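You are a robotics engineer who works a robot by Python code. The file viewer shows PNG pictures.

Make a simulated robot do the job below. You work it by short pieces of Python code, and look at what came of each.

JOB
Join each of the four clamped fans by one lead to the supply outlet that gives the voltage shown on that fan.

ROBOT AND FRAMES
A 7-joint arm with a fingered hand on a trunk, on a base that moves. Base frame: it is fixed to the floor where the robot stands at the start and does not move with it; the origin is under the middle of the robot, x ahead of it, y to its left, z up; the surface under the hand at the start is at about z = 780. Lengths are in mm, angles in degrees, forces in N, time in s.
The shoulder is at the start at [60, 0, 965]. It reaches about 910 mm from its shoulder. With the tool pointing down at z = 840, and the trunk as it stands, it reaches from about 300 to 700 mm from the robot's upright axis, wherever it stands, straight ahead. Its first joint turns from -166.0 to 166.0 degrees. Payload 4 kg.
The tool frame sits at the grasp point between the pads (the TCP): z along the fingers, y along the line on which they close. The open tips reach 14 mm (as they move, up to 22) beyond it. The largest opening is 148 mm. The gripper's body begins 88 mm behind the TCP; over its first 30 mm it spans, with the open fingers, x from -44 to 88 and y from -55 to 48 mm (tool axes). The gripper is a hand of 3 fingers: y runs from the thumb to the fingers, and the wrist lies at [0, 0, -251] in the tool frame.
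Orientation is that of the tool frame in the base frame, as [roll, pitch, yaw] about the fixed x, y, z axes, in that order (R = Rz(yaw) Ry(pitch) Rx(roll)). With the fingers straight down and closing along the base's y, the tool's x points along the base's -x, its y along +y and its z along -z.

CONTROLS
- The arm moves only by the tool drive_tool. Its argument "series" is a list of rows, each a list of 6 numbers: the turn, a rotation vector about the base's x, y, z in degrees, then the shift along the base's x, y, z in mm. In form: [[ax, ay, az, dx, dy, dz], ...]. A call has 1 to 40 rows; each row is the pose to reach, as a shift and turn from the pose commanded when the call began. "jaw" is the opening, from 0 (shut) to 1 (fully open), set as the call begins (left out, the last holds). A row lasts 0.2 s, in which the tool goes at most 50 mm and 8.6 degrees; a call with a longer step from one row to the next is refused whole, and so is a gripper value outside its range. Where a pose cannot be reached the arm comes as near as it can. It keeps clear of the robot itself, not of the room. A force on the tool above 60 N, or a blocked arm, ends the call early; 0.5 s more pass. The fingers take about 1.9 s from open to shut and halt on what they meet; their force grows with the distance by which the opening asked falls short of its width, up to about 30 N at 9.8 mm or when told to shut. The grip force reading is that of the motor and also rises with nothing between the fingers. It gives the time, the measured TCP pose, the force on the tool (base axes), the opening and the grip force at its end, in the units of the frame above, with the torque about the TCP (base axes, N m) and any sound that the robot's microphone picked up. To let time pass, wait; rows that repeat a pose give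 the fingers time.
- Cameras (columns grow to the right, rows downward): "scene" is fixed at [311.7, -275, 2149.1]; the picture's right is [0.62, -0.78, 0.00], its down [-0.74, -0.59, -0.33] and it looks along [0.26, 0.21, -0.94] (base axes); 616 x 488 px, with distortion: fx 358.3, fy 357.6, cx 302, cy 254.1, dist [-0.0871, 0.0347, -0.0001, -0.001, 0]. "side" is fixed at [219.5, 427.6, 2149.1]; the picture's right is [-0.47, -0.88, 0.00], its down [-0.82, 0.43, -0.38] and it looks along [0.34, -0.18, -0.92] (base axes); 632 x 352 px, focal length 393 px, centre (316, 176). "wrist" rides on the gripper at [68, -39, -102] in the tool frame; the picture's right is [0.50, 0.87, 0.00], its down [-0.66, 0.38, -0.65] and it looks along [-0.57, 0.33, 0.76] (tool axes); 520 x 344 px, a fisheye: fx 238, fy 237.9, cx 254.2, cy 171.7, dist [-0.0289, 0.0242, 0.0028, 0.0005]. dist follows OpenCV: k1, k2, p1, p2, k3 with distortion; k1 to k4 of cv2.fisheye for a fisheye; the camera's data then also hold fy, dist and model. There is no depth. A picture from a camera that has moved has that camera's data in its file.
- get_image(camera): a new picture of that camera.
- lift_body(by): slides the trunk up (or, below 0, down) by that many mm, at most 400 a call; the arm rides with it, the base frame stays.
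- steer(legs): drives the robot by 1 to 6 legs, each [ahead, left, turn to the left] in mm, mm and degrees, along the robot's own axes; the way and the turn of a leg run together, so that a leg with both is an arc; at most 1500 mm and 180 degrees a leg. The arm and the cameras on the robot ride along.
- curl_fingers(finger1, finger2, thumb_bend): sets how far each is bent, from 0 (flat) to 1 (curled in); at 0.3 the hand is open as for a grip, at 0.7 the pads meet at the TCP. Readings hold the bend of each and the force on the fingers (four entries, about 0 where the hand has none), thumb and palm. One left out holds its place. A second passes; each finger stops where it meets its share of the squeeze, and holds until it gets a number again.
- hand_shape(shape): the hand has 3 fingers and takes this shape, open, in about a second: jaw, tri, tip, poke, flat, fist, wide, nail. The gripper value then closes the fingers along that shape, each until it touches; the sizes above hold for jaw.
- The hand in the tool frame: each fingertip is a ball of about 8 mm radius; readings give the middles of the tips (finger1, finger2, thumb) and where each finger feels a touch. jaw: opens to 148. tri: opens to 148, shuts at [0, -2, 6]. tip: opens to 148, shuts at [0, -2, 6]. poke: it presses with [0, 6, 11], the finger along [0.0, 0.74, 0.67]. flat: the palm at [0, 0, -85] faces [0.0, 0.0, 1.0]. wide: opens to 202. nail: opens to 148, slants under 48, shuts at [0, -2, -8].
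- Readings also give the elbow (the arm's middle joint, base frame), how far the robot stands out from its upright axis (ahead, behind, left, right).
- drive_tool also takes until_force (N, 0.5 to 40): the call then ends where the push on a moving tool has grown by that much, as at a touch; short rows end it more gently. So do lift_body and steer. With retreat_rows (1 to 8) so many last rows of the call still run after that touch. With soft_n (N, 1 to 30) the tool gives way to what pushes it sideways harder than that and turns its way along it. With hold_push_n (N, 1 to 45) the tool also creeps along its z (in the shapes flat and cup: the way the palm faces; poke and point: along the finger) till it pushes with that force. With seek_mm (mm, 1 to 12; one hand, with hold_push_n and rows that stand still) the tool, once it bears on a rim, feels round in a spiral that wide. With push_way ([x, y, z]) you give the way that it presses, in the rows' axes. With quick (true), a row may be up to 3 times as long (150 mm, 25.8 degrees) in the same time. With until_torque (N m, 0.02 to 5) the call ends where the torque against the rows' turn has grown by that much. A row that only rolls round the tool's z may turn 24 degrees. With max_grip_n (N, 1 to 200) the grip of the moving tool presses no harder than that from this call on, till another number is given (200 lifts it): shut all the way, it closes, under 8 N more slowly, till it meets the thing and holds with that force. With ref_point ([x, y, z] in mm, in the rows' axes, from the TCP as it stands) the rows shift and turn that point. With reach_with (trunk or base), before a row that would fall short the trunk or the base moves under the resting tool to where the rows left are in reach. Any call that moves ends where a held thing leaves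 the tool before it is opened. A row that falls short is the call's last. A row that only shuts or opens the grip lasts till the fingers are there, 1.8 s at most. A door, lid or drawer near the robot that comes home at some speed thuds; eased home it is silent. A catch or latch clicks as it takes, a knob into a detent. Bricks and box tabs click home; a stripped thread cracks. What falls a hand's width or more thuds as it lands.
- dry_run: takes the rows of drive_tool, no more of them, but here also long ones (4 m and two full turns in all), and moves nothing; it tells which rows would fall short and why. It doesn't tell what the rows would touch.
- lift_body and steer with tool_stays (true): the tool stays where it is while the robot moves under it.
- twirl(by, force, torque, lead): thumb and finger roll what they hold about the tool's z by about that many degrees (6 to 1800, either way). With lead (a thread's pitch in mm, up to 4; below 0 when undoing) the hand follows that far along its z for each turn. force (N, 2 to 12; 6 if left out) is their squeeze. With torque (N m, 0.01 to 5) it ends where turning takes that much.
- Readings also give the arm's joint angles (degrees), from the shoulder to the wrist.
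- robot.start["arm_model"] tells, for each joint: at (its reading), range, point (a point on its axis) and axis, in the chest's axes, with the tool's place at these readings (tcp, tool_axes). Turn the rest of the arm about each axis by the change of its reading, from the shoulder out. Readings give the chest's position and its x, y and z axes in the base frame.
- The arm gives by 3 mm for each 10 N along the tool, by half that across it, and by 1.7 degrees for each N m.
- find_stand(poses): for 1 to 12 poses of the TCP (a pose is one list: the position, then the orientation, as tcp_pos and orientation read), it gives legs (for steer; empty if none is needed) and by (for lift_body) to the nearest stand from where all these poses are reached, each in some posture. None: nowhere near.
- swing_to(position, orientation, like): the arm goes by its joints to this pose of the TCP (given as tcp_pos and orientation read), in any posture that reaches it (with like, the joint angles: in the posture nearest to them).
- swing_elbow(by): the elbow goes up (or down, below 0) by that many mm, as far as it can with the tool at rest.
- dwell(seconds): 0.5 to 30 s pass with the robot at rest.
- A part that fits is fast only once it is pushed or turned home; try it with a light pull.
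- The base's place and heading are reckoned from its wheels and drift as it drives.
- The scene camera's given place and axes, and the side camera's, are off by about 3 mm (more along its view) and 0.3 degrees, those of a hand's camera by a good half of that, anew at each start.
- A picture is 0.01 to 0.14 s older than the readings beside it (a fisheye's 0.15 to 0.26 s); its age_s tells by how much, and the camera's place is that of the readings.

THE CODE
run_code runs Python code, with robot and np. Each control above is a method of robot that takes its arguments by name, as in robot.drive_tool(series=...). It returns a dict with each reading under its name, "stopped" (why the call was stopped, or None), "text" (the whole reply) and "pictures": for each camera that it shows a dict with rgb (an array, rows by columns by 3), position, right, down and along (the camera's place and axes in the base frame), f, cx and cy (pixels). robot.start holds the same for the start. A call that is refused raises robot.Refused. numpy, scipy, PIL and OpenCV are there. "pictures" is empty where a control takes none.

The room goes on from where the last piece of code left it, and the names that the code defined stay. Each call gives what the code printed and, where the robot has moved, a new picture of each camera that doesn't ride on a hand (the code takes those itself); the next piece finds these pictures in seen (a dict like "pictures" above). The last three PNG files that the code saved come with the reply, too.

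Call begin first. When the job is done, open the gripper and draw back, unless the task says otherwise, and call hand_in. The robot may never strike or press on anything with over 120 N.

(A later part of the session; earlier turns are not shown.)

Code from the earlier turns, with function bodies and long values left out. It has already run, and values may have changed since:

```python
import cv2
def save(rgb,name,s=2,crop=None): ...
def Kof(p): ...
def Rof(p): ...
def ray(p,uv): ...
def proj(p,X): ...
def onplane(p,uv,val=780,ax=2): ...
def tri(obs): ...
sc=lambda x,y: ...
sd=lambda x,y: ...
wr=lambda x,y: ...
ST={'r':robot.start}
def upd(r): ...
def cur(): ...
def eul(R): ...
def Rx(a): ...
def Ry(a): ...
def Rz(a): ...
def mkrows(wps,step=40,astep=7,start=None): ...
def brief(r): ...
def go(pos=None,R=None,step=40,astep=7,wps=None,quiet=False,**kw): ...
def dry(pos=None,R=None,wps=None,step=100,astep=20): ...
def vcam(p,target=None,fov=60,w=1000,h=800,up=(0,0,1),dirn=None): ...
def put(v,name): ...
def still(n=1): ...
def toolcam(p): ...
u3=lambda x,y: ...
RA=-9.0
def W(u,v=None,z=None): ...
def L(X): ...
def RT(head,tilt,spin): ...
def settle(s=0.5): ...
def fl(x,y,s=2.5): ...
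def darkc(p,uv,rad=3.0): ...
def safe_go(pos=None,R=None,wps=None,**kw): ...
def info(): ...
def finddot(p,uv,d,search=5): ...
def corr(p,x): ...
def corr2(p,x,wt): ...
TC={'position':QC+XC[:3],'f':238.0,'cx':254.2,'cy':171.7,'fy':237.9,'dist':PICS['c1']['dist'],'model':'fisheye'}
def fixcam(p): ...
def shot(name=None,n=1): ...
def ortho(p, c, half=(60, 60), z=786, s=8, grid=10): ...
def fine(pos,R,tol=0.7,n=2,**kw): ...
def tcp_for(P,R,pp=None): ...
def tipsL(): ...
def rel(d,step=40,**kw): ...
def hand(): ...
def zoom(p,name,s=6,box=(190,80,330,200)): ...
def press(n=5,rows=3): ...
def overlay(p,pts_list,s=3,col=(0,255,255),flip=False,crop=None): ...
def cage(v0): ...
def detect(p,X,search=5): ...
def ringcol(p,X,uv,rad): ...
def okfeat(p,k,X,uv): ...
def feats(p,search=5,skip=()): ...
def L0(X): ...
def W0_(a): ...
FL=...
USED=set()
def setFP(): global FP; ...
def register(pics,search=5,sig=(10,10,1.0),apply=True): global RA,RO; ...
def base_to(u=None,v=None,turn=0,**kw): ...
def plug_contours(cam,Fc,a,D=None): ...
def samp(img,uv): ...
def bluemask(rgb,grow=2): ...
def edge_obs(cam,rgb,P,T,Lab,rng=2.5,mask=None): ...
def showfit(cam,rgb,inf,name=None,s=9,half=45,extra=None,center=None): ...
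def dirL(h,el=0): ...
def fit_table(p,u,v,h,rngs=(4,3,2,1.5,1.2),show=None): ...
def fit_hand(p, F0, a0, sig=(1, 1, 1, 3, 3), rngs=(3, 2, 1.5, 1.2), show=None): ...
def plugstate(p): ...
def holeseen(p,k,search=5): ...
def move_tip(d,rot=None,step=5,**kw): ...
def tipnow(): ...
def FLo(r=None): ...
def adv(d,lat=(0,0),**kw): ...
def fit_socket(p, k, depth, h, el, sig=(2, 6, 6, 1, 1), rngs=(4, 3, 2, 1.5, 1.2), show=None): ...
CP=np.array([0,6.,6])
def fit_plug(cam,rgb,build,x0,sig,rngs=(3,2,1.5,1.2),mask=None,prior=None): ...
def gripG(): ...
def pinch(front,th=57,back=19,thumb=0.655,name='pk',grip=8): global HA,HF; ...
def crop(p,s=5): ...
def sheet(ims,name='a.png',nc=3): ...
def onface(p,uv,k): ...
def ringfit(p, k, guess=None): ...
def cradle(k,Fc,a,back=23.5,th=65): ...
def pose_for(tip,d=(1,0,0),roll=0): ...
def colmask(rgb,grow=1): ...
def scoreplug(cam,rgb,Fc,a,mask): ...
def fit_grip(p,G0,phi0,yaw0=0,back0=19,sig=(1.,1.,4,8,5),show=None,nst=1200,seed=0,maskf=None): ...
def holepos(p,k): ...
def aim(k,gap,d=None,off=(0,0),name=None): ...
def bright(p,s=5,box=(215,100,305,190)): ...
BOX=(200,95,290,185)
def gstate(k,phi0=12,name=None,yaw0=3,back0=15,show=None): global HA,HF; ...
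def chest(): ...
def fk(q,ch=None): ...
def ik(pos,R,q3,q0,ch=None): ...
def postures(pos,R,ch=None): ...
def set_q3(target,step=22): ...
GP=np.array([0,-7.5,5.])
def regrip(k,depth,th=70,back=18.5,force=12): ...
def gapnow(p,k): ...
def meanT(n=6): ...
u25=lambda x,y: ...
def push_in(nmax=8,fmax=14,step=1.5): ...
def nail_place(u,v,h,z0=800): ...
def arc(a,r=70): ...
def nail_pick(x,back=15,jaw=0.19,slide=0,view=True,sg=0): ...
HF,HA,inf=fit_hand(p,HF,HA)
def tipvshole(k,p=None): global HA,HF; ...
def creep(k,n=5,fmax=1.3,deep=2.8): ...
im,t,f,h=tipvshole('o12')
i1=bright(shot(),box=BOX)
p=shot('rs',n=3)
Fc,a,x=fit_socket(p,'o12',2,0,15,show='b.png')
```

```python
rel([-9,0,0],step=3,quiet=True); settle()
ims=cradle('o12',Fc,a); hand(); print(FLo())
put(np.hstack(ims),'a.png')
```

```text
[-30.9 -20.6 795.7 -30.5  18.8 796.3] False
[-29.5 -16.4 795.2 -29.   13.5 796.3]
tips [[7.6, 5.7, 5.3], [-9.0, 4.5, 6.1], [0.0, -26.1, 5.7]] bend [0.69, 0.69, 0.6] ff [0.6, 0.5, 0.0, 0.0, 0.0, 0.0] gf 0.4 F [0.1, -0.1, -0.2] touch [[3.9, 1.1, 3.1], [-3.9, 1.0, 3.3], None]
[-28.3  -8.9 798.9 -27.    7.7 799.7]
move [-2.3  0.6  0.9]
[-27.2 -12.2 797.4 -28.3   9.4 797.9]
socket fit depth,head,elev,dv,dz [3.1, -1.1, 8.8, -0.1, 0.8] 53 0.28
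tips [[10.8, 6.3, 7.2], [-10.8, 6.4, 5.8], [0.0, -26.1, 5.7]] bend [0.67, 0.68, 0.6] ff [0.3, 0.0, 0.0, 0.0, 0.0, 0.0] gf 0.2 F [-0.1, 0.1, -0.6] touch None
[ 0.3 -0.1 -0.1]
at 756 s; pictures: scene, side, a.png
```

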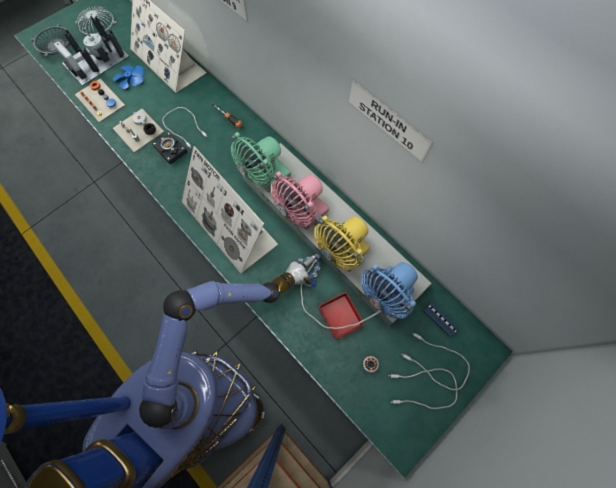

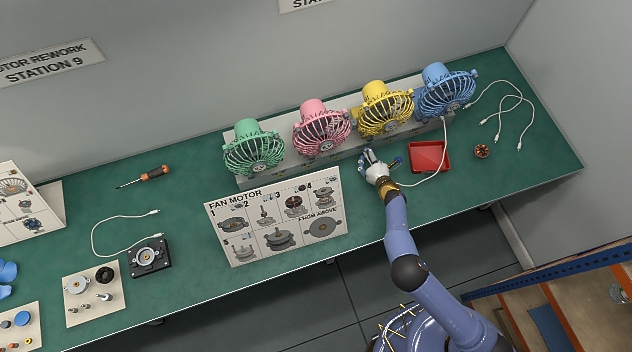

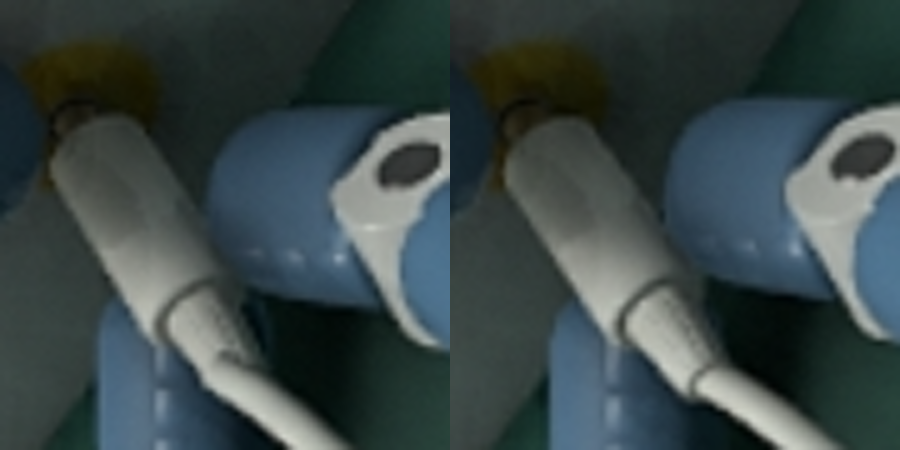

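```python
t=tipsL()[:2].mean(0); rel(np.array([-29.5,0,800.3])-t,step=1.5,quiet=True); settle(); print(tipsL().ravel())
p=shot(n=2); Fc,a,x=fit_socket(p,'o12',3,0,3,sig=(1.5,4,4,.7,.7),rngs=(3,2,1.5,1.2)); i1=bright(p,box=BOX)
print('G off',Fc-17*a-L(p['tcp']+p['Rt']@GP))
put(i1,'a.png')
```

```text
[-29.3 -10.5 801.2 -28.8  10.3 801.4 -15.3  -0.6 830.9]
socket fit depth,head,elev,dv,dz [2.2, 0.0, 0.5, 0.2, 0.7] 55 0.23
G off [-0.5  1.2 -5.2]
at 758 s; pictures: scene, side, a.png
```

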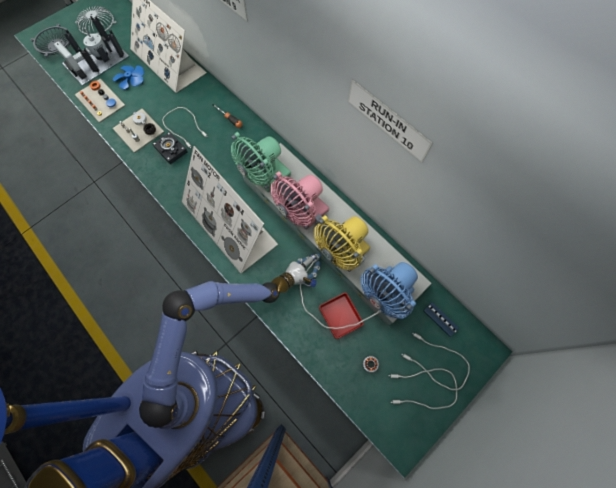

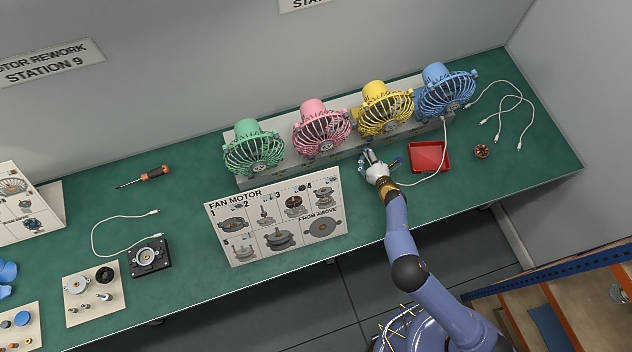

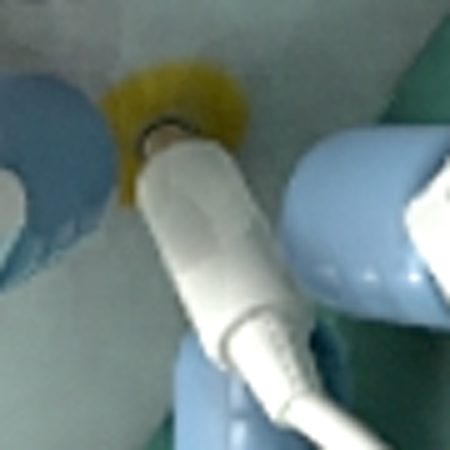

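```python
def close3(k,th=70):
    pp,R0=cur(); C=L(pp+R0@CP); R=RT(0,th,-90)
    go(tcp_for(W(C+[.5,0,-1]),R,CP),R,step=2,astep=1.5,until_force=3,quiet=True)
    rel([0,0,-1.5],quiet=True); upd(robot.curl_fingers(finger1=0.688,finger2=0.688)); settle(); print(tipsL().ravel(),FLo())
    p=shot(n=2); Fc,a,x=fit_socket(p,k,2.2,0,2,sig=(1.5,4,4,.7,.7),rngs=(3,2,1.5,1.2)); ims=[bright(p,box=BOX)]
    print('G off',Fc-18*a-L(p['tcp']+p['Rt']@GP)); return ims
ims=close3('o12'); put(ims[0],'a.png')
```

```text
[-30.1 -11.9 799.5 -30.1  10.5 799.3 -18.2   0.2 830.4] [-0.2 -0.6 -0.1]
socket fit depth,head,elev,dv,dz [0.9, 0.5, 3.2, 0.4, 0.4] 54 0.19
G off [-0.2 -0.1 -5. ]
at 761 s; pictures: scene, side, a.png
```

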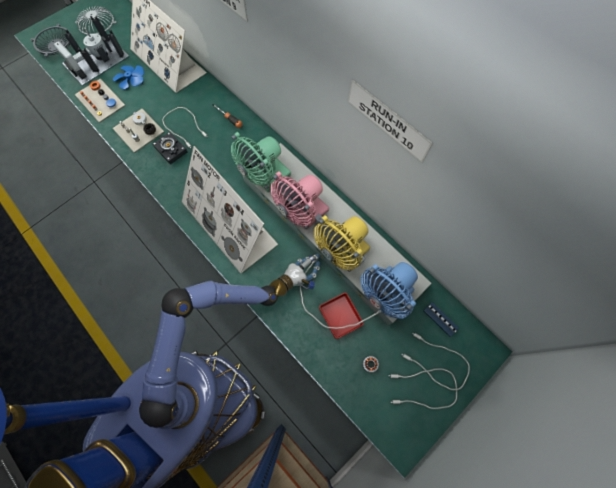

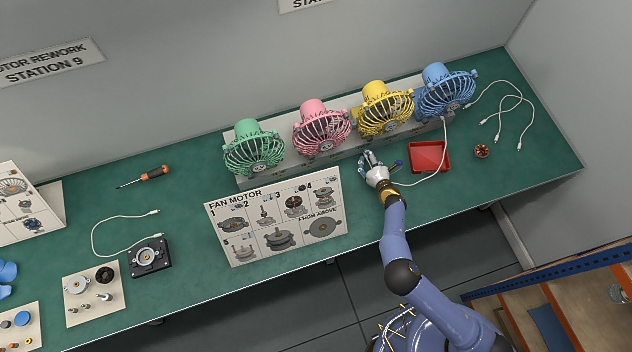

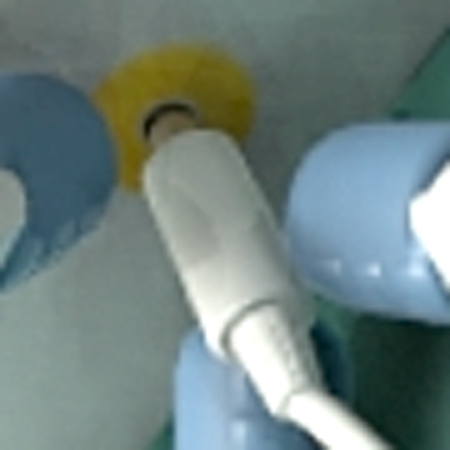

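```python
rel([1.5,0,-1.5],quiet=True); settle()
upd(robot.drive_tool(series=still(6),jaw=0,max_grip_n=6)); settle(); hand(); print(FLo()); i1=bright(shot(),box=BOX)
upd(robot.drive_tool(series=still(4),jaw=0,max_grip_n=12)); settle(); hand(); print(FLo())
p,inf=gstate('o12',13,yaw0=0,back0=17,show='b.png'); print(holepos(p,'o12')); put(np.hstack([i1,bright(p,box=BOX)]),'a.png')
```

```text
tips [[5.6, 3.5, 4.7], [-5.4, 3.1, 4.7], [0.3, -20.0, 6.2]] bend [0.71, 0.71, 0.64] ff [5.1, 4.0, 0.1, 0.0, 5.8, 0.1] gf 6.0 F [0.2, 0.7, 0.3] touch [[2.9, -1.2, 3.9], [-2.0, -1.0, 4.5], [-0.1, -15.0, 6.8]]
[-0.4 -0.1 -0.4]
tips [[5.0, 2.9, 5.1], [-4.7, 2.9, 4.4], [0.0, -19.4, 5.4]] bend [0.71, 0.71, 0.63] ff [10.4, 9.1, 0.1, 0.0, 11.5, 0.0] gf 12.3 F [0.3, 0.8, -0.3] touch [[3.0, -1.1, 4.0], [-1.7, -2.0, 3.6], [0.7, -14.0, 5.7]]
[ 0.1 -0.  -0.5]
grip fit dx,dup,back,phi,yaw [-0.3, -0.9, 15.9, 9.3, -1.8] 32 0.24 score 129
   tip [ -0.3   0.6 806.5] head 2.0 elev -10.6 F [ 0.1 -0.  -0.5]
[  0.   -1.3 810.1]
at 766 s; pictures: scene, side, b.png, a.png
```

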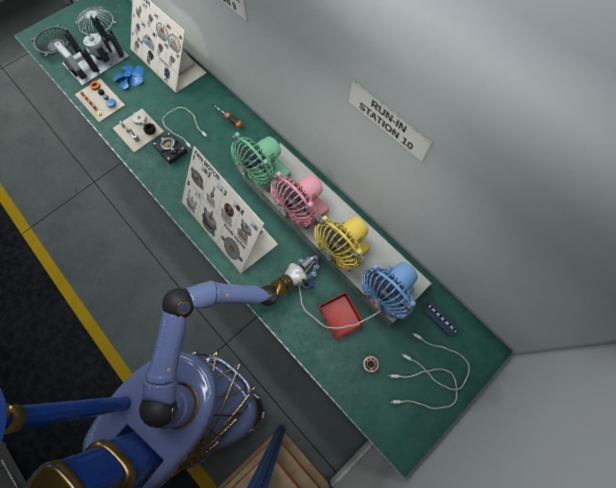

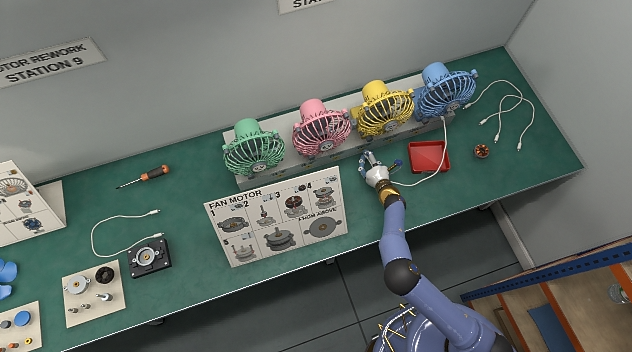

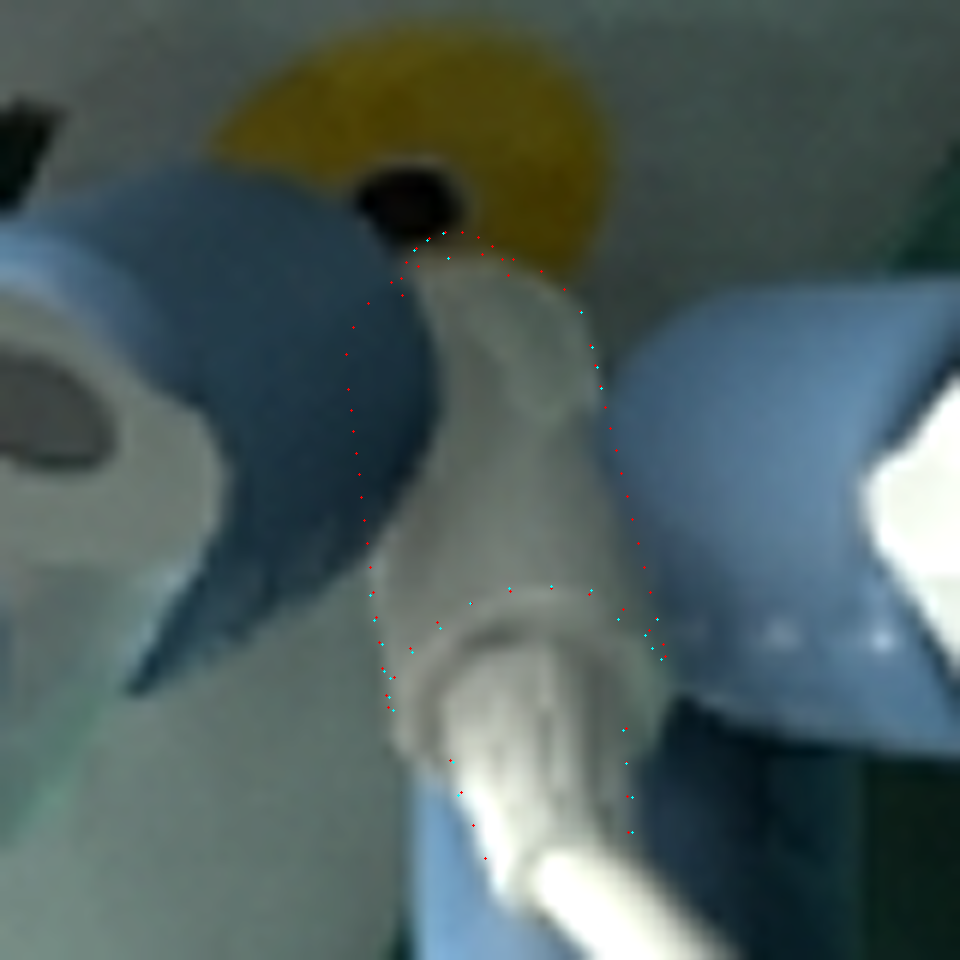

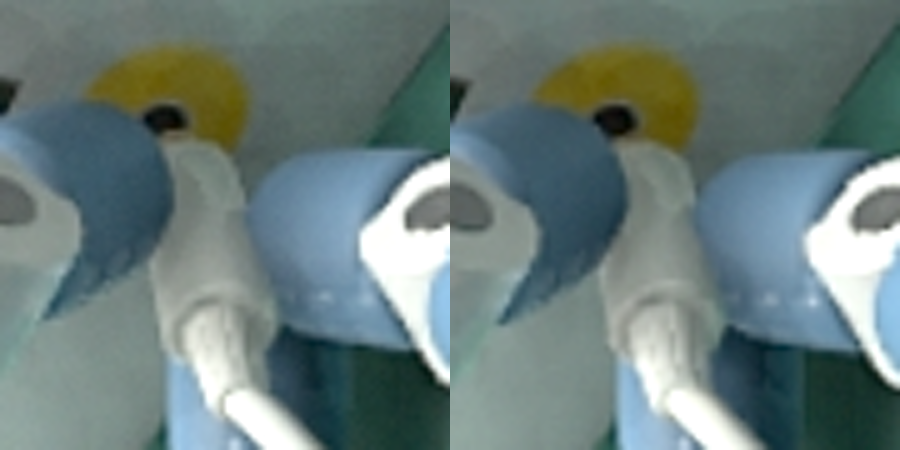

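```python
adv(-7,(0,2)); p,inf=gstate('o12',9,yaw0=-1,back0=16); h=holepos(p,'o12'); print(h,holeseen(p,'o12')[0])
move_tip([0,0,0],[0,-2,-1.5]); settle()
aim('o12',4,off=(0,0.3)); p=shot(n=2); print(plugstate(p),holepos(p,'o12')); i1=bright(p,box=BOX)
for i in range(4):
    adv(1.5)
    if -FLo()[0]>2: break
put(np.hstack([i1,bright(shot(n=2),box=BOX)]),'a.png')
```

```text
tip [ -6.8   1.3 807. ] F [-0.1 -0.   0.1] tips [  5.    2.7   5.6  -4.3   2.5   4.    0.  -19.4   5.4] ff [10.6  8.6 12.2]  
grip fit dx,dup,back,phi,yaw [-0.3, -0.8, 14.7, 9.7, -0.8] 27 0.2 score 110
   tip [ -8.   -0.3 807.9] head 1.0 elev -10.1 F [-0.1 -0.   0.1]
[  0.   -1.6 809.6] [  0.   -1.2 809.6]
tip [ -7.8   1.2 807.9] dir [ 99.   -0.9 -14.2] hole [  0.   -0.3 809.7] move [ 3.8 -1.5  2.1] rot [0. 0. 0.]
(array([ -4.8,  -1.6, 810.4]), array([ 1. , -0. , -0.1])) [  0.   -0.5 809.8]
tip [ -1.1  -1.3 810.1] F [-0.2  0.4 -0. ] tips [  5.    2.7   5.6  -4.7   1.7   4.7   0.  -19.4   5.4] ff [10.8  8.  12.6]  
tip [ -0.9  -1.6 810.2] F [-0.3 -0.2 -0.1] tips [  4.7   1.4   6.4  -4.7   1.7   4.7   0.  -19.4   5.4] ff [10.6  6.9 12.5]  
tip [  0.9  -1.6 808.9] F [-0.6  0.2 -0.7] tips [  4.7   1.4   6.4  -4.7   1.7   4.7   0.  -19.4   5.4] ff [10.7  7.2 12.3]  
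tip [  2.   -0.8 808. ] F [-1.7  0.  -0.5] tips [  4.7   1.4   6.4  -4.7   1.7   4.7   0.  -19.4   5.4] ff [10.9  7.1 12.7]
at 773 s; pictures: scene, side, a.png
```

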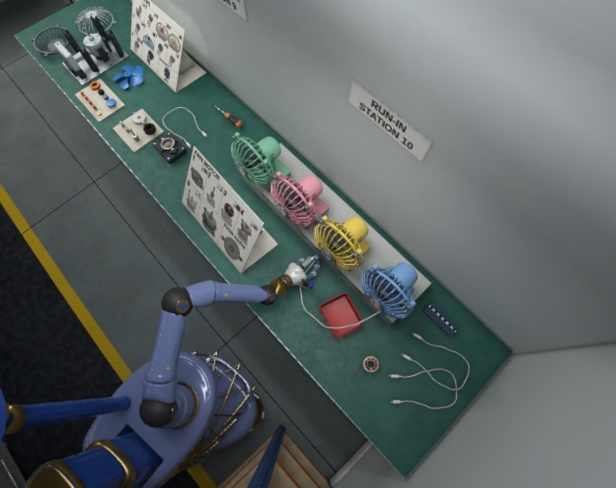

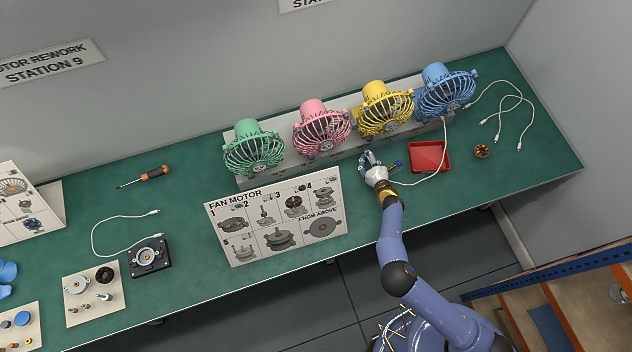

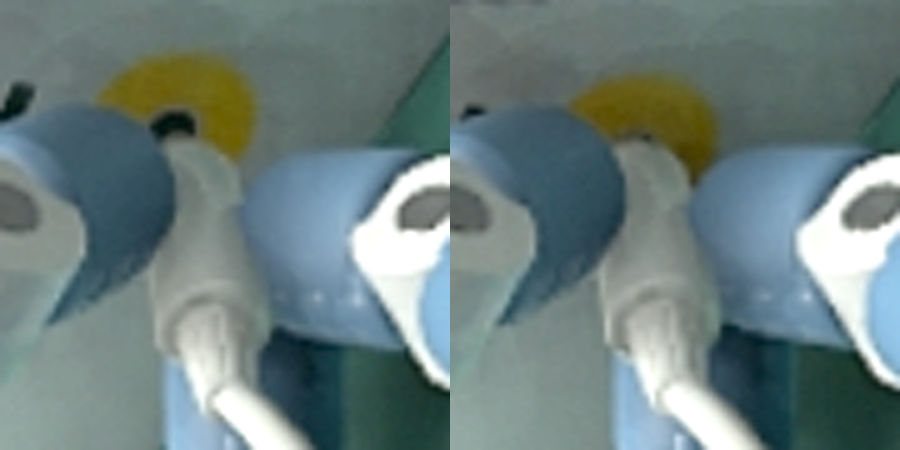

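```python
adv(1.0,(0,-1.2)); adv(0.8,(0,-1.2)); adv(1.2,(0,-1.0)); print(L(cur()[0]+cur()[1]@gripG()))
for i in range(3):
    adv(1.5)
    if -FLo()[0]>6.5: break
print(L(cur()[0]+cur()[1]@gripG()),ST['r']['finger forces'])
p,inf=gstate('o12',15,yaw0=-1,back0=15); put(bright(p,box=BOX),'a.png')
```

```text
tip [  2.5  -0.8 807.9] F [-2.6  0.   0.1] tips [  4.7   1.4   6.4  -4.7   1.7   4.7   0.  -19.4   5.4] ff [11.5  7.4 13.7]  
tip [  4.2   0.1 808.1] F [-3.1  0.3  2.2] tips [  5.    2.    5.4  -4.7   1.7   4.7   0.  -19.4   5.4] ff [12.   7.4 16.4]  
tip [  3.3   0.5 807.3] F [-5.4 -0.3  2.7] tips [  5.    2.    5.4  -4.7   1.7   4.7   0.  -19.4   5.4] ff [12.3  7.8 16.9]  
[-20.3   0.5 811.6]
tip [  4.8  -0.1 808.8] F [-8.1  0.1  2.3] tips [  5.    2.    5.4  -4.7   1.7   4.7   0.  -19.4   5.4] ff [12.6  8.3 17.1]  
[-18.8  -0.  813.1] [12.6, 8.3, 0.1, 0.0, 17.1, 0.1]
grip fit dx,dup,back,phi,yaw [-0.1, -0.7, 12.7, 14.7, 1.6] 25 0.24 score 100
   tip [  3.2  -1.8 810.3] head -2.9 elev -2.9 F [-8.1  0.1  2.3]
at 777 s; pictures: scene, side, a.png
```

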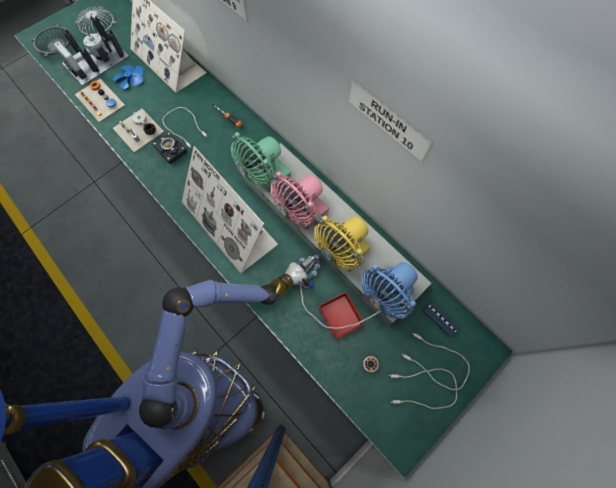

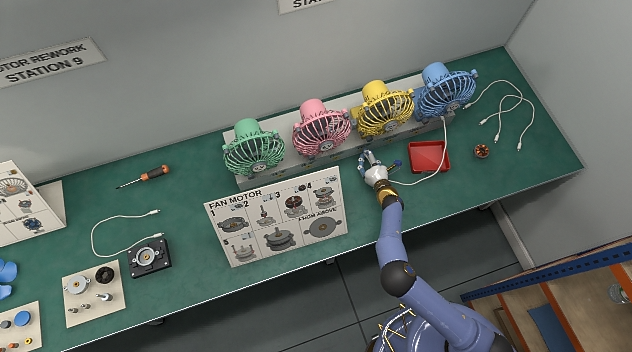

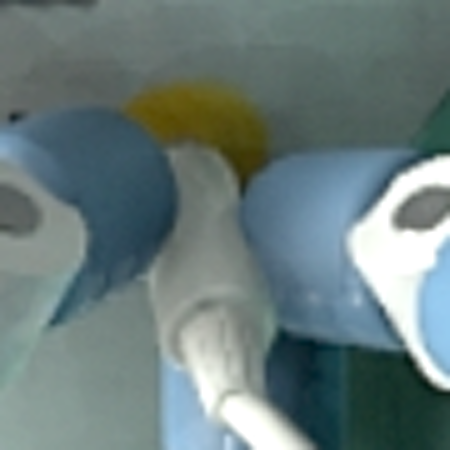

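```python
adv(0,(0,-2)); adv(0.3,(0,-1.5)); print(L(cur()[0]+cur()[1]@gripG()),ST['r']['finger forces'],tipsL().ravel(),ST['r']['touch'])
p,inf=gstate('o12',17,yaw0=0,back0=14); put(bright(p,box=BOX),'a.png')
```

```text
tip [  3.5  -1.  808.9] F [-7.5  0.   3.8] tips [  5.    2.    5.4  -4.7   1.7   4.7   0.  -19.4   5.4] ff [12.4  8.  18.8]  
tip [  4.   -0.2 809.4] F [-7.3  0.2  4.7] tips [  5.    2.    5.4  -4.7   1.7   4.7   0.  -19.4   5.4] ff [12.2  7.7 20.3]  
[-18.2   0.8 811.2] [12.2, 7.7, 0.0, 0.1, 20.3, 0.0] [-21.1  -4.  801.4 -21.5   5.7 801.9 -14.6   0.8 821.8] [[2.4, -2.1, 4.1], [-1.7, -2.0, 4.1], [0.0, -15.8, 5.1]]
grip fit dx,dup,back,phi,yaw [-0.0, -0.7, 12.1, 17.8, 1.5] 22 0.2 score 101
   tip [  3.4  -0.5 810.2] head -2.7 elev 0.4 F [-7.3  0.2  4.7]
at 779 s; pictures: scene, side, a.png
```

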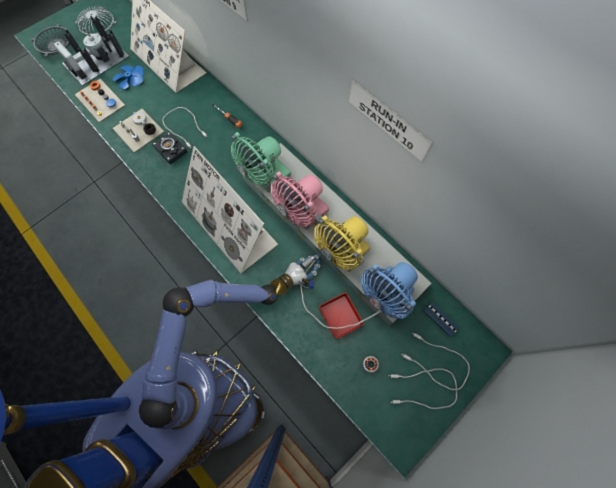

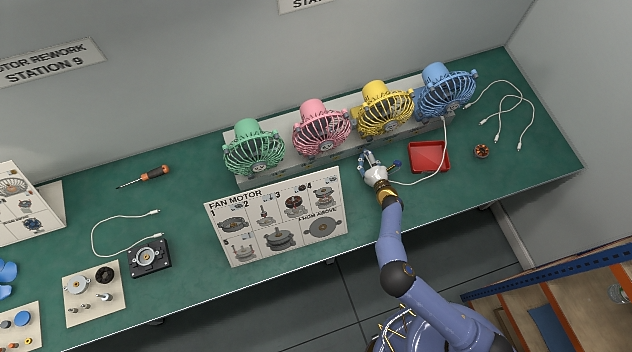

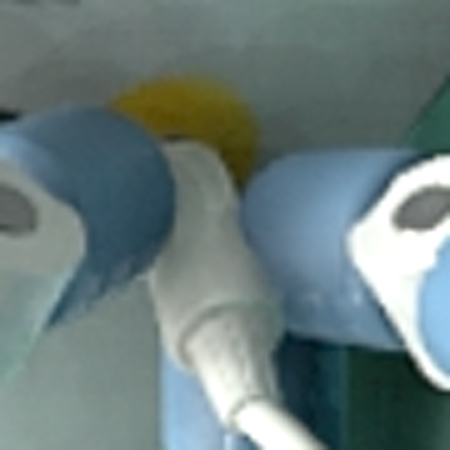

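```python
for i in range(4):
    r=adv(1.3,(0,0.4 if FLo()[2]>2.5 else 0))
    if 'snap' in r['text'] or -FLo()[0]>10.5 or tipsL()[2][0]>-9.5: break
print(tipsL().ravel(),ST['r']['touch'])
p,inf=gstate('o12',17,yaw0=0,back0=13); put(bright(p,box=BOX),'a.png')
```

```text
tip [  4.5  -0.8 810.7] F [-8.3 -0.   4.4] tips [  5.    2.    5.4  -4.7   1.7   4.7   0.  -19.4   5.4] ff [12.4  7.9 19.6]  
tip [  4.7  -0.9 810.8] F [-9.7 -0.   4.3] tips [  5.    2.    5.4  -4.7   1.7   4.7   0.  -19.4   5.4] ff [12.5  8.  19.3]  
tip [  4.6  -1.8 809.7] F [-10.6   0.6   3. ] tips [  4.5   3.3   4.6  -4.7   1.7   4.7  -0.2 -19.7   3. ] ff [12.5  8.3 18.2]  
[-21.1  -5.2 799.5 -20.4   4.  801.  -15.6  -0.6 821.9] [[3.1, -2.1, 4.0], [-2.4, -1.5, 3.6], [-0.5, -14.3, 6.6]]
grip fit dx,dup,back,phi,yaw [0.8, -0.8, 12.6, 18.2, -0.6] 22 0.2 score 103
   tip [  4.6  -1.9 810.3] head -0.6 elev 0.6 F [-10.6   0.6   3. ]
at 781 s; pictures: scene, side, a.png
```

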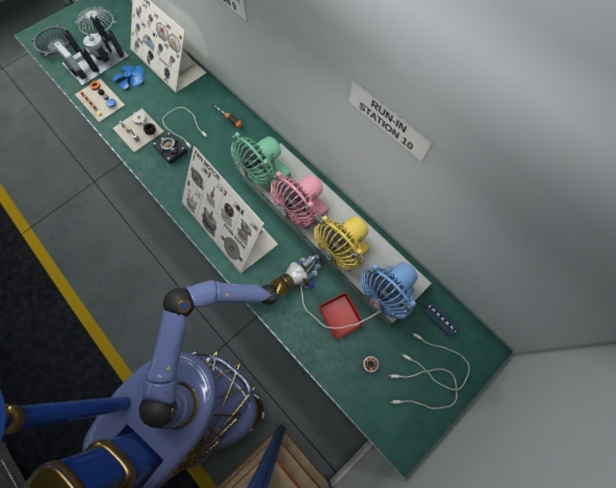

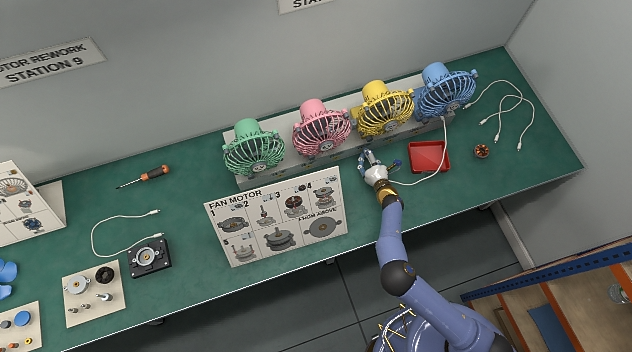

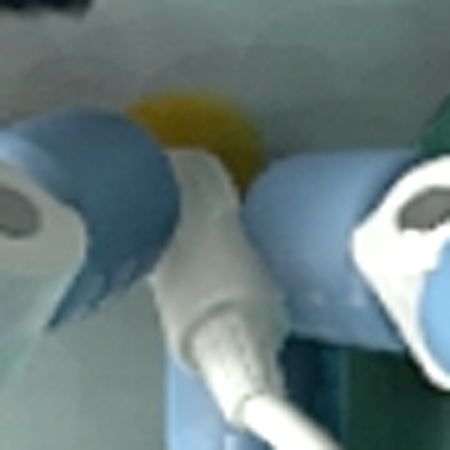

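```python
def letgo(k,depth=6,back=5,bends=(0.66,0.66,0.61)):
    for i in range(5):
        F=FLo()
        if -F[0]<3.2: break
        adv(-min(2.5,(-F[0]-2)*.45),(np.clip(F[1]*.2,-1,1),np.clip(F[2]*.3,-1,1)))
    upd(robot.curl_fingers(finger1=bends[0],finger2=bends[1],thumb_bend=bends[2])); rel([-back,0,0],step=2.5,quiet=True); settle(); hand()
    p=shot(n=3); Fc,a,x=fit_socket(p,k,depth,0,0,sig=(1.5,3,3,1.2,1.2),rngs=(5,4,3,2,1.5,1.2),show='a.png'); return Fc,a,x
Fc,a,x=letgo('o12',5.5)
```

```text
tip [  3.4  -1.2 810.4] F [-7.3  0.3  2.2] tips [  4.8   1.8   5.1  -4.7   1.7   4.7   0.1 -18.3   4.6] ff [12.   7.7 16.8]  
tip [  2.8  -1.  811.4] F [-3.6  0.5  0.7] tips [  4.8   1.8   5.1  -4.7   1.7   4.7   0.1 -18.3   4.6] ff [12.   7.6 15.6]  
tip [  2.5  -0.8 811.3] F [-1.   0.4  2.6] tips [  4.8   1.8   5.1  -4.7   1.7   4.7   0.1 -18.3   4.6] ff [10.9  7.  16.1]  
tips [[13.4, 7.9, 6.5], [-14.3, 7.1, 6.2], [0.3, -24.6, 5.0]] bend [0.66, 0.66, 0.6] ff [0.0, 0.0, 0.1, 0.0, 0.0, 0.0] gf 0.0 F [-0.5, 0.9, 0.1] touch None
socket fit depth,head,elev,dv,dz [5.3, 0.9, -0.9, -0.6, 1.5] 51 0.22
at 786 s; pictures: scene, side, a.png
```

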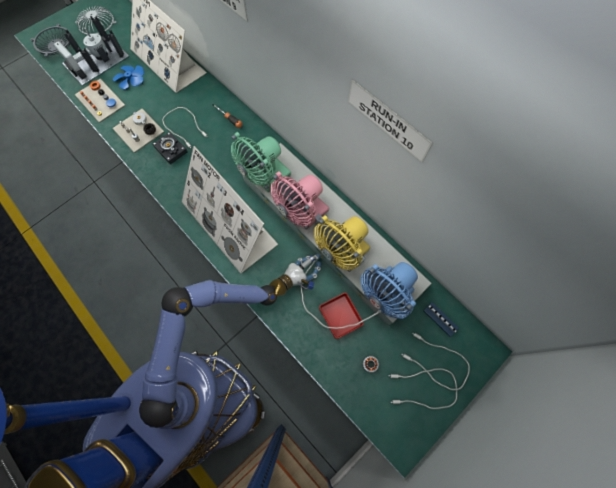

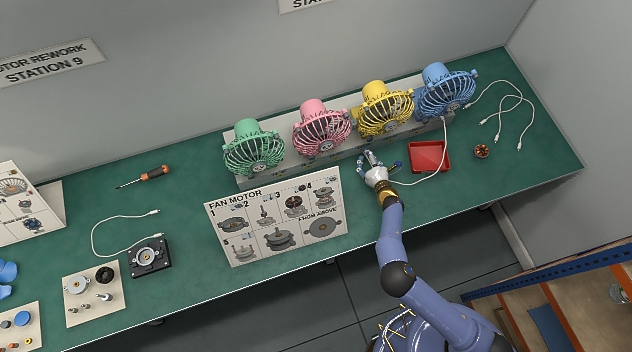

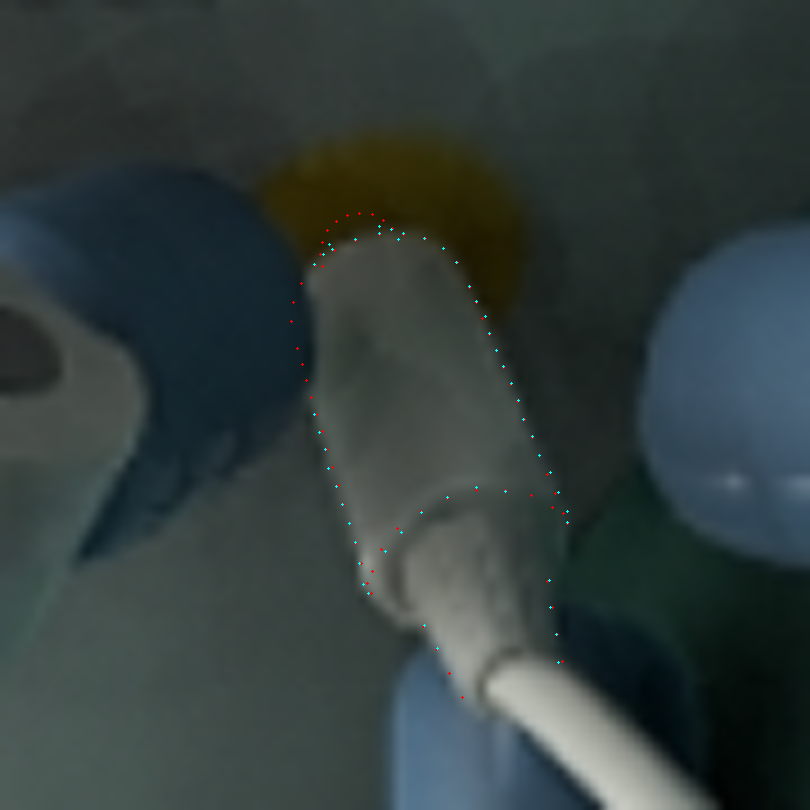

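```python
def finish(k,Fc,a,back=19,force=14,fmax=14):
    global HF,HA
    pp,R=cur(); d=Fc-back*a-L(pp+R@GP); print('to grip',d)
    rel(np.clip(d,-5,5),step=2,until_force=3,quiet=True); settle()
    upd(robot.drive_tool(series=still(6),jaw=0,max_grip_n=5)); settle(); hand(); print(FLo())
    upd(robot.drive_tool(series=still(4),jaw=0,max_grip_n=force)); settle(); hand(); print(FLo())
    pp,R=cur(); HF=R.T@(W(Fc)-pp); HA=R.T@Rz(RA)@a
    snapped=False
    for i in range(12):
        F=FLo(); r=adv(1.4,(np.clip(F[1]*.15,-.4,.4),np.clip((F[2]-1)*.15,-.4,.4)))
        if 'snap' in r['text']: snapped=True; break
        if -FLo()[0]>fmax: break
    if snapped: adv(1.2)
    print('SNAPPED' if snapped else 'no snap',tipsL().ravel(),ST['r']['touch']); put(bright(shot(),box=BOX),'a.png'); return snapped
finish('o12',Fc,a)
```

```text
to grip [-0.5 -1.1  0.5]
tips [[6.7, 3.4, 5.8], [-7.2, 3.7, 4.7], [-0.2, -19.5, 6.0]] bend [0.7, 0.7, 0.63] ff [2.8, 2.3, 0.1, 0.1, 4.8, 0.0] gf 4.4 F [2.2, 0.5, 2.0] touch [[2.3, -1.6, 4.0], [-3.4, -0.8, 4.2], [1.4, -12.9, 8.5]]
[ 1.3 -0.   1.5]
tips [[3.8, 3.7, 5.2], [-4.6, 3.3, 4.7], [0.1, -18.4, 5.0]] bend [0.71, 0.71, 0.63] ff [10.5, 10.3, 0.1, 0.1, 15.2, 0.0] gf 14.2 F [2.5, -0.3, 2.3] touch [[2.0, 0.9, 4.3], [-1.5, -0.4, 4.3], [0.3, -13.7, 7.0]]
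[ 2.9 -0.1  3.1]
tip [  5.4  -0.5 810.2] F [1.2 0.1 2.2] tips [  3.8   3.7   5.2  -5.2   4.1   5.1   0.2 -18.2   4.6] ff [10.9 10.5 15.3]  
tip [  5.6  -1.6 810.6] F [-2.5 -0.4  0.8] tips [  3.8   3.7   5.2  -5.2   4.1   5.1   0.2 -18.2   4.6] ff [11.3 11.4 14.3]  
tip [  6.2  -1.6 810.8] F [-6.4 -0.4  1.1] tips [  3.8   3.7   5.2  -5.2   4.1   5.1   0.2 -18.2   4.6] ff [11.9 11.8 14.9]  
tip [  6.5   0.1 811. ] F [-8.8 -0.1  1. ] tips [  3.8   3.7   5.2  -5.2   4.1   5.1   0.2 -18.2   4.6] ff [13.1 12.  15.9]  
tip [  9.1  -1.9 811.3] F [-8.2 -0.4  0.7] tips [  3.8   3.7   5.2  -5.2   4.1   5.1   0.2 -18.2   4.6] ff [13.2 12.1 16. ]  
tip [ 10.2  -0.4 812.4] F [-7.8 -0.5  1.4] tips [  3.8   3.7   5.2  -5.2   4.1   5.1   0.2 -18.2   4.6] ff [13.  11.7 16.9]  ['heard: snap']
tip [ 10.6  -0.1 812.4] F [-10.4  -0.    0.4] tips [  3.8   3.7   5.2  -5.2   4.1   5.1  -0.8 -16.7   3.8] ff [13.8 12.3 16.8]  
SNAPPED [-20.8  -3.8 801.6 -20.8   5.2 801.2 -15.8   0.7 821.4] [[1.8, 0.8, 5.1], [-1.5, 0.6, 3.5], [0.7, -12.8, 6.1]]
at 798 s; pictures: scene, side, a.png
```

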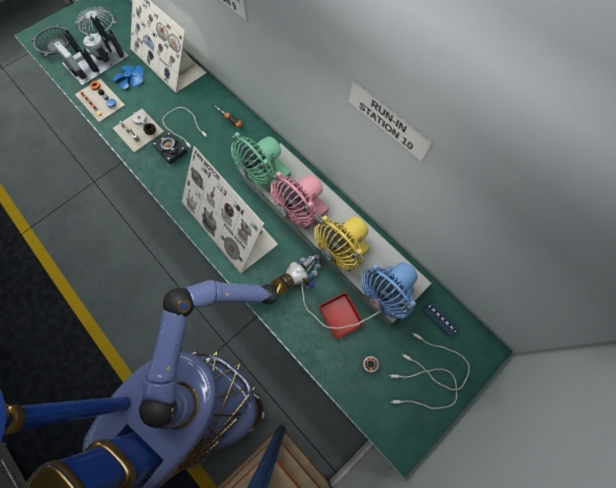

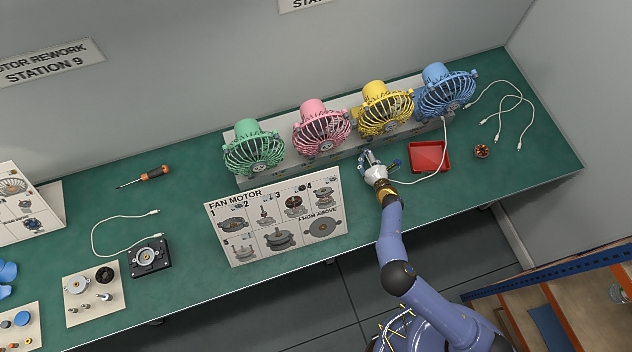

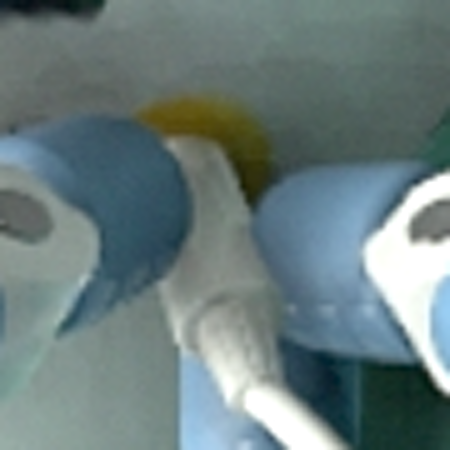

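```python
Fc,a,x=letgo('o12',9)
upd(robot.curl_fingers(finger1=0.62,finger2=0.62,thumb_bend=0.60))
rel([-20,0,14],step=5,until_force=3); rel([-60,0,80],step=10,until_force=3); settle(); USED.add('o12')
p=shot(n=2); put(cv2.resize(p['rgb'],None,fx=2,fy=2,interpolation=cv2.INTER_CUBIC),'b.png'); info()
```

```text
tip [ 10.   -0.2 812.3] F [-4.2 -0.   0.5] tips [  3.8   3.7   5.2  -5.2   4.1   5.1   0.  -17.9   5.2] ff [12.5 11.4 15.7]  
tip [  9.9  -0.2 812.3] F [-2.8  0.4  0.5] tips [  3.8   3.7   5.2  -5.2   4.1   5.1   0.  -17.9   5.2] ff [12.2 11.  15.9]  
tips [[13.9, 7.7, 6.1], [-12.8, 7.8, 6.7], [0.0, -24.9, 6.7]] bend [0.66, 0.66, 0.61] ff [0.0, 0.1, 0.0, 0.0, 0.0, 0.0] gf 0.0 F [0.7, 0.4, 0.1] touch None
socket fit depth,head,elev,dv,dz [8.9, -0.0, -0.3, -1.5, 0.9] 52 0.25
t 804.3 pos [675.2, -39.2, 819.3] ori [-107.8, 0.1, -100.2] F [-0.1, 0.0, -0.4] w 27.6 gf 0.1 stop: None
t 808.7 pos [616.6, -29.3, 899.3] ori [-107.9, 0.1, -100.3] F [-0.2, 1.2, 0.5] w 27.6 gf 0.1 stop: None
L tcp [-109.8   -1.   899.2] elbow [-577.3  131.1 1170.5] wrist [-348.6    4.6  976.3] q [-43.4, 49.1, -56.7, 114.2, -7.8, -37.6, -134.0] base [-98.0, 16.7, 0.3]
at 809 s; pictures: scene, side, a.png, b.png
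```

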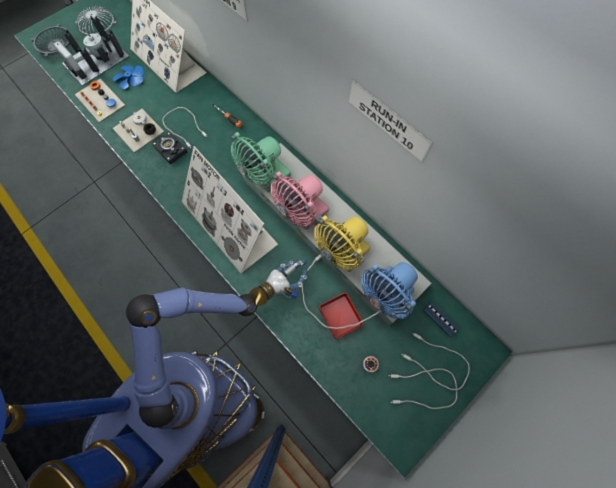

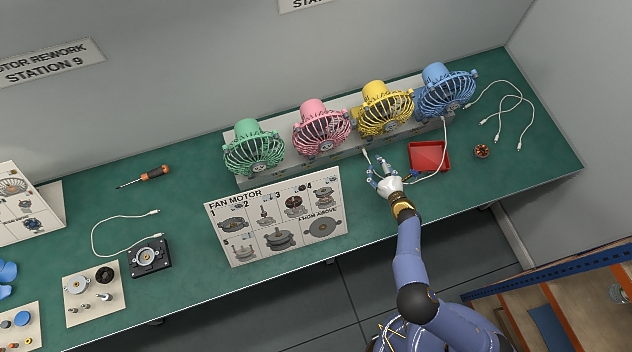

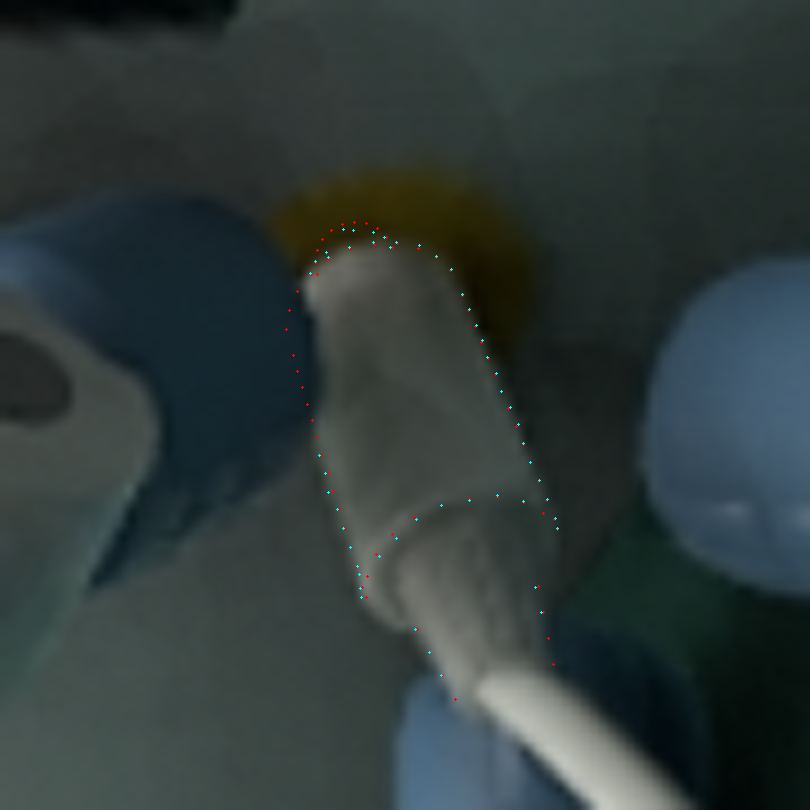

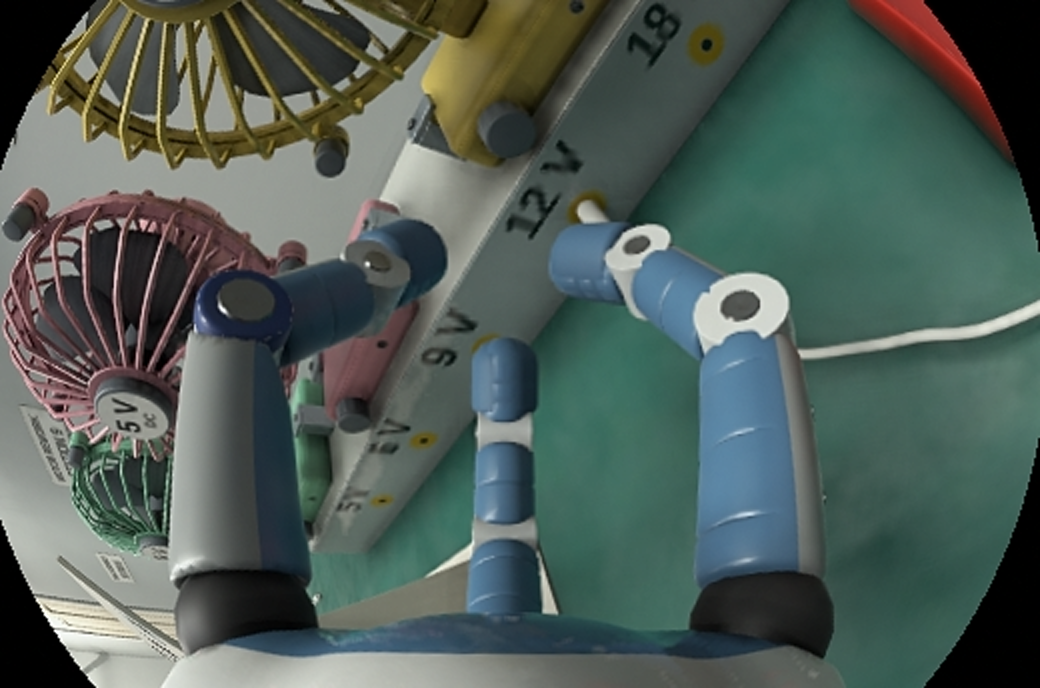

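```python
p=shot(n=6); v=vcam(p,target=W(-44,393,1021),fov=22,w=600,h=500); g=v['rgb'].astype(float); g=np.clip((g-g.min())/(np.percentile(g,99)-g.min()),0,1)*255; put(g.astype(np.uint8),'b.png')
safe_go(wps=[(W(-170,-100,940),RT(0,40,-90)),(W(-200,-200,930),RT(50,0,0)),(W(-190,-230,920),RT(0,0,0))],step=30,quiet=True); settle(); info()
p=shot('tray1',n=2); put(np.hstack([ortho(p,(-170,-200),(170,200),z=813,s=2,grid=50),cv2.resize(p['rgb'],(1028,680))]),'a.png')
```

```text
L tcp [-190.1 -230.3  919.7] elbow [-509.  -171.7 1153.9] wrist [-188.8 -230.8 1170.7] q [36.6, 50.4, 28.2, 46.3, -21.2, 87.4, -97.8] base [-98.0, 16.7, 0.3]
at 815 s; pictures: scene, side, b.png, a.png
```

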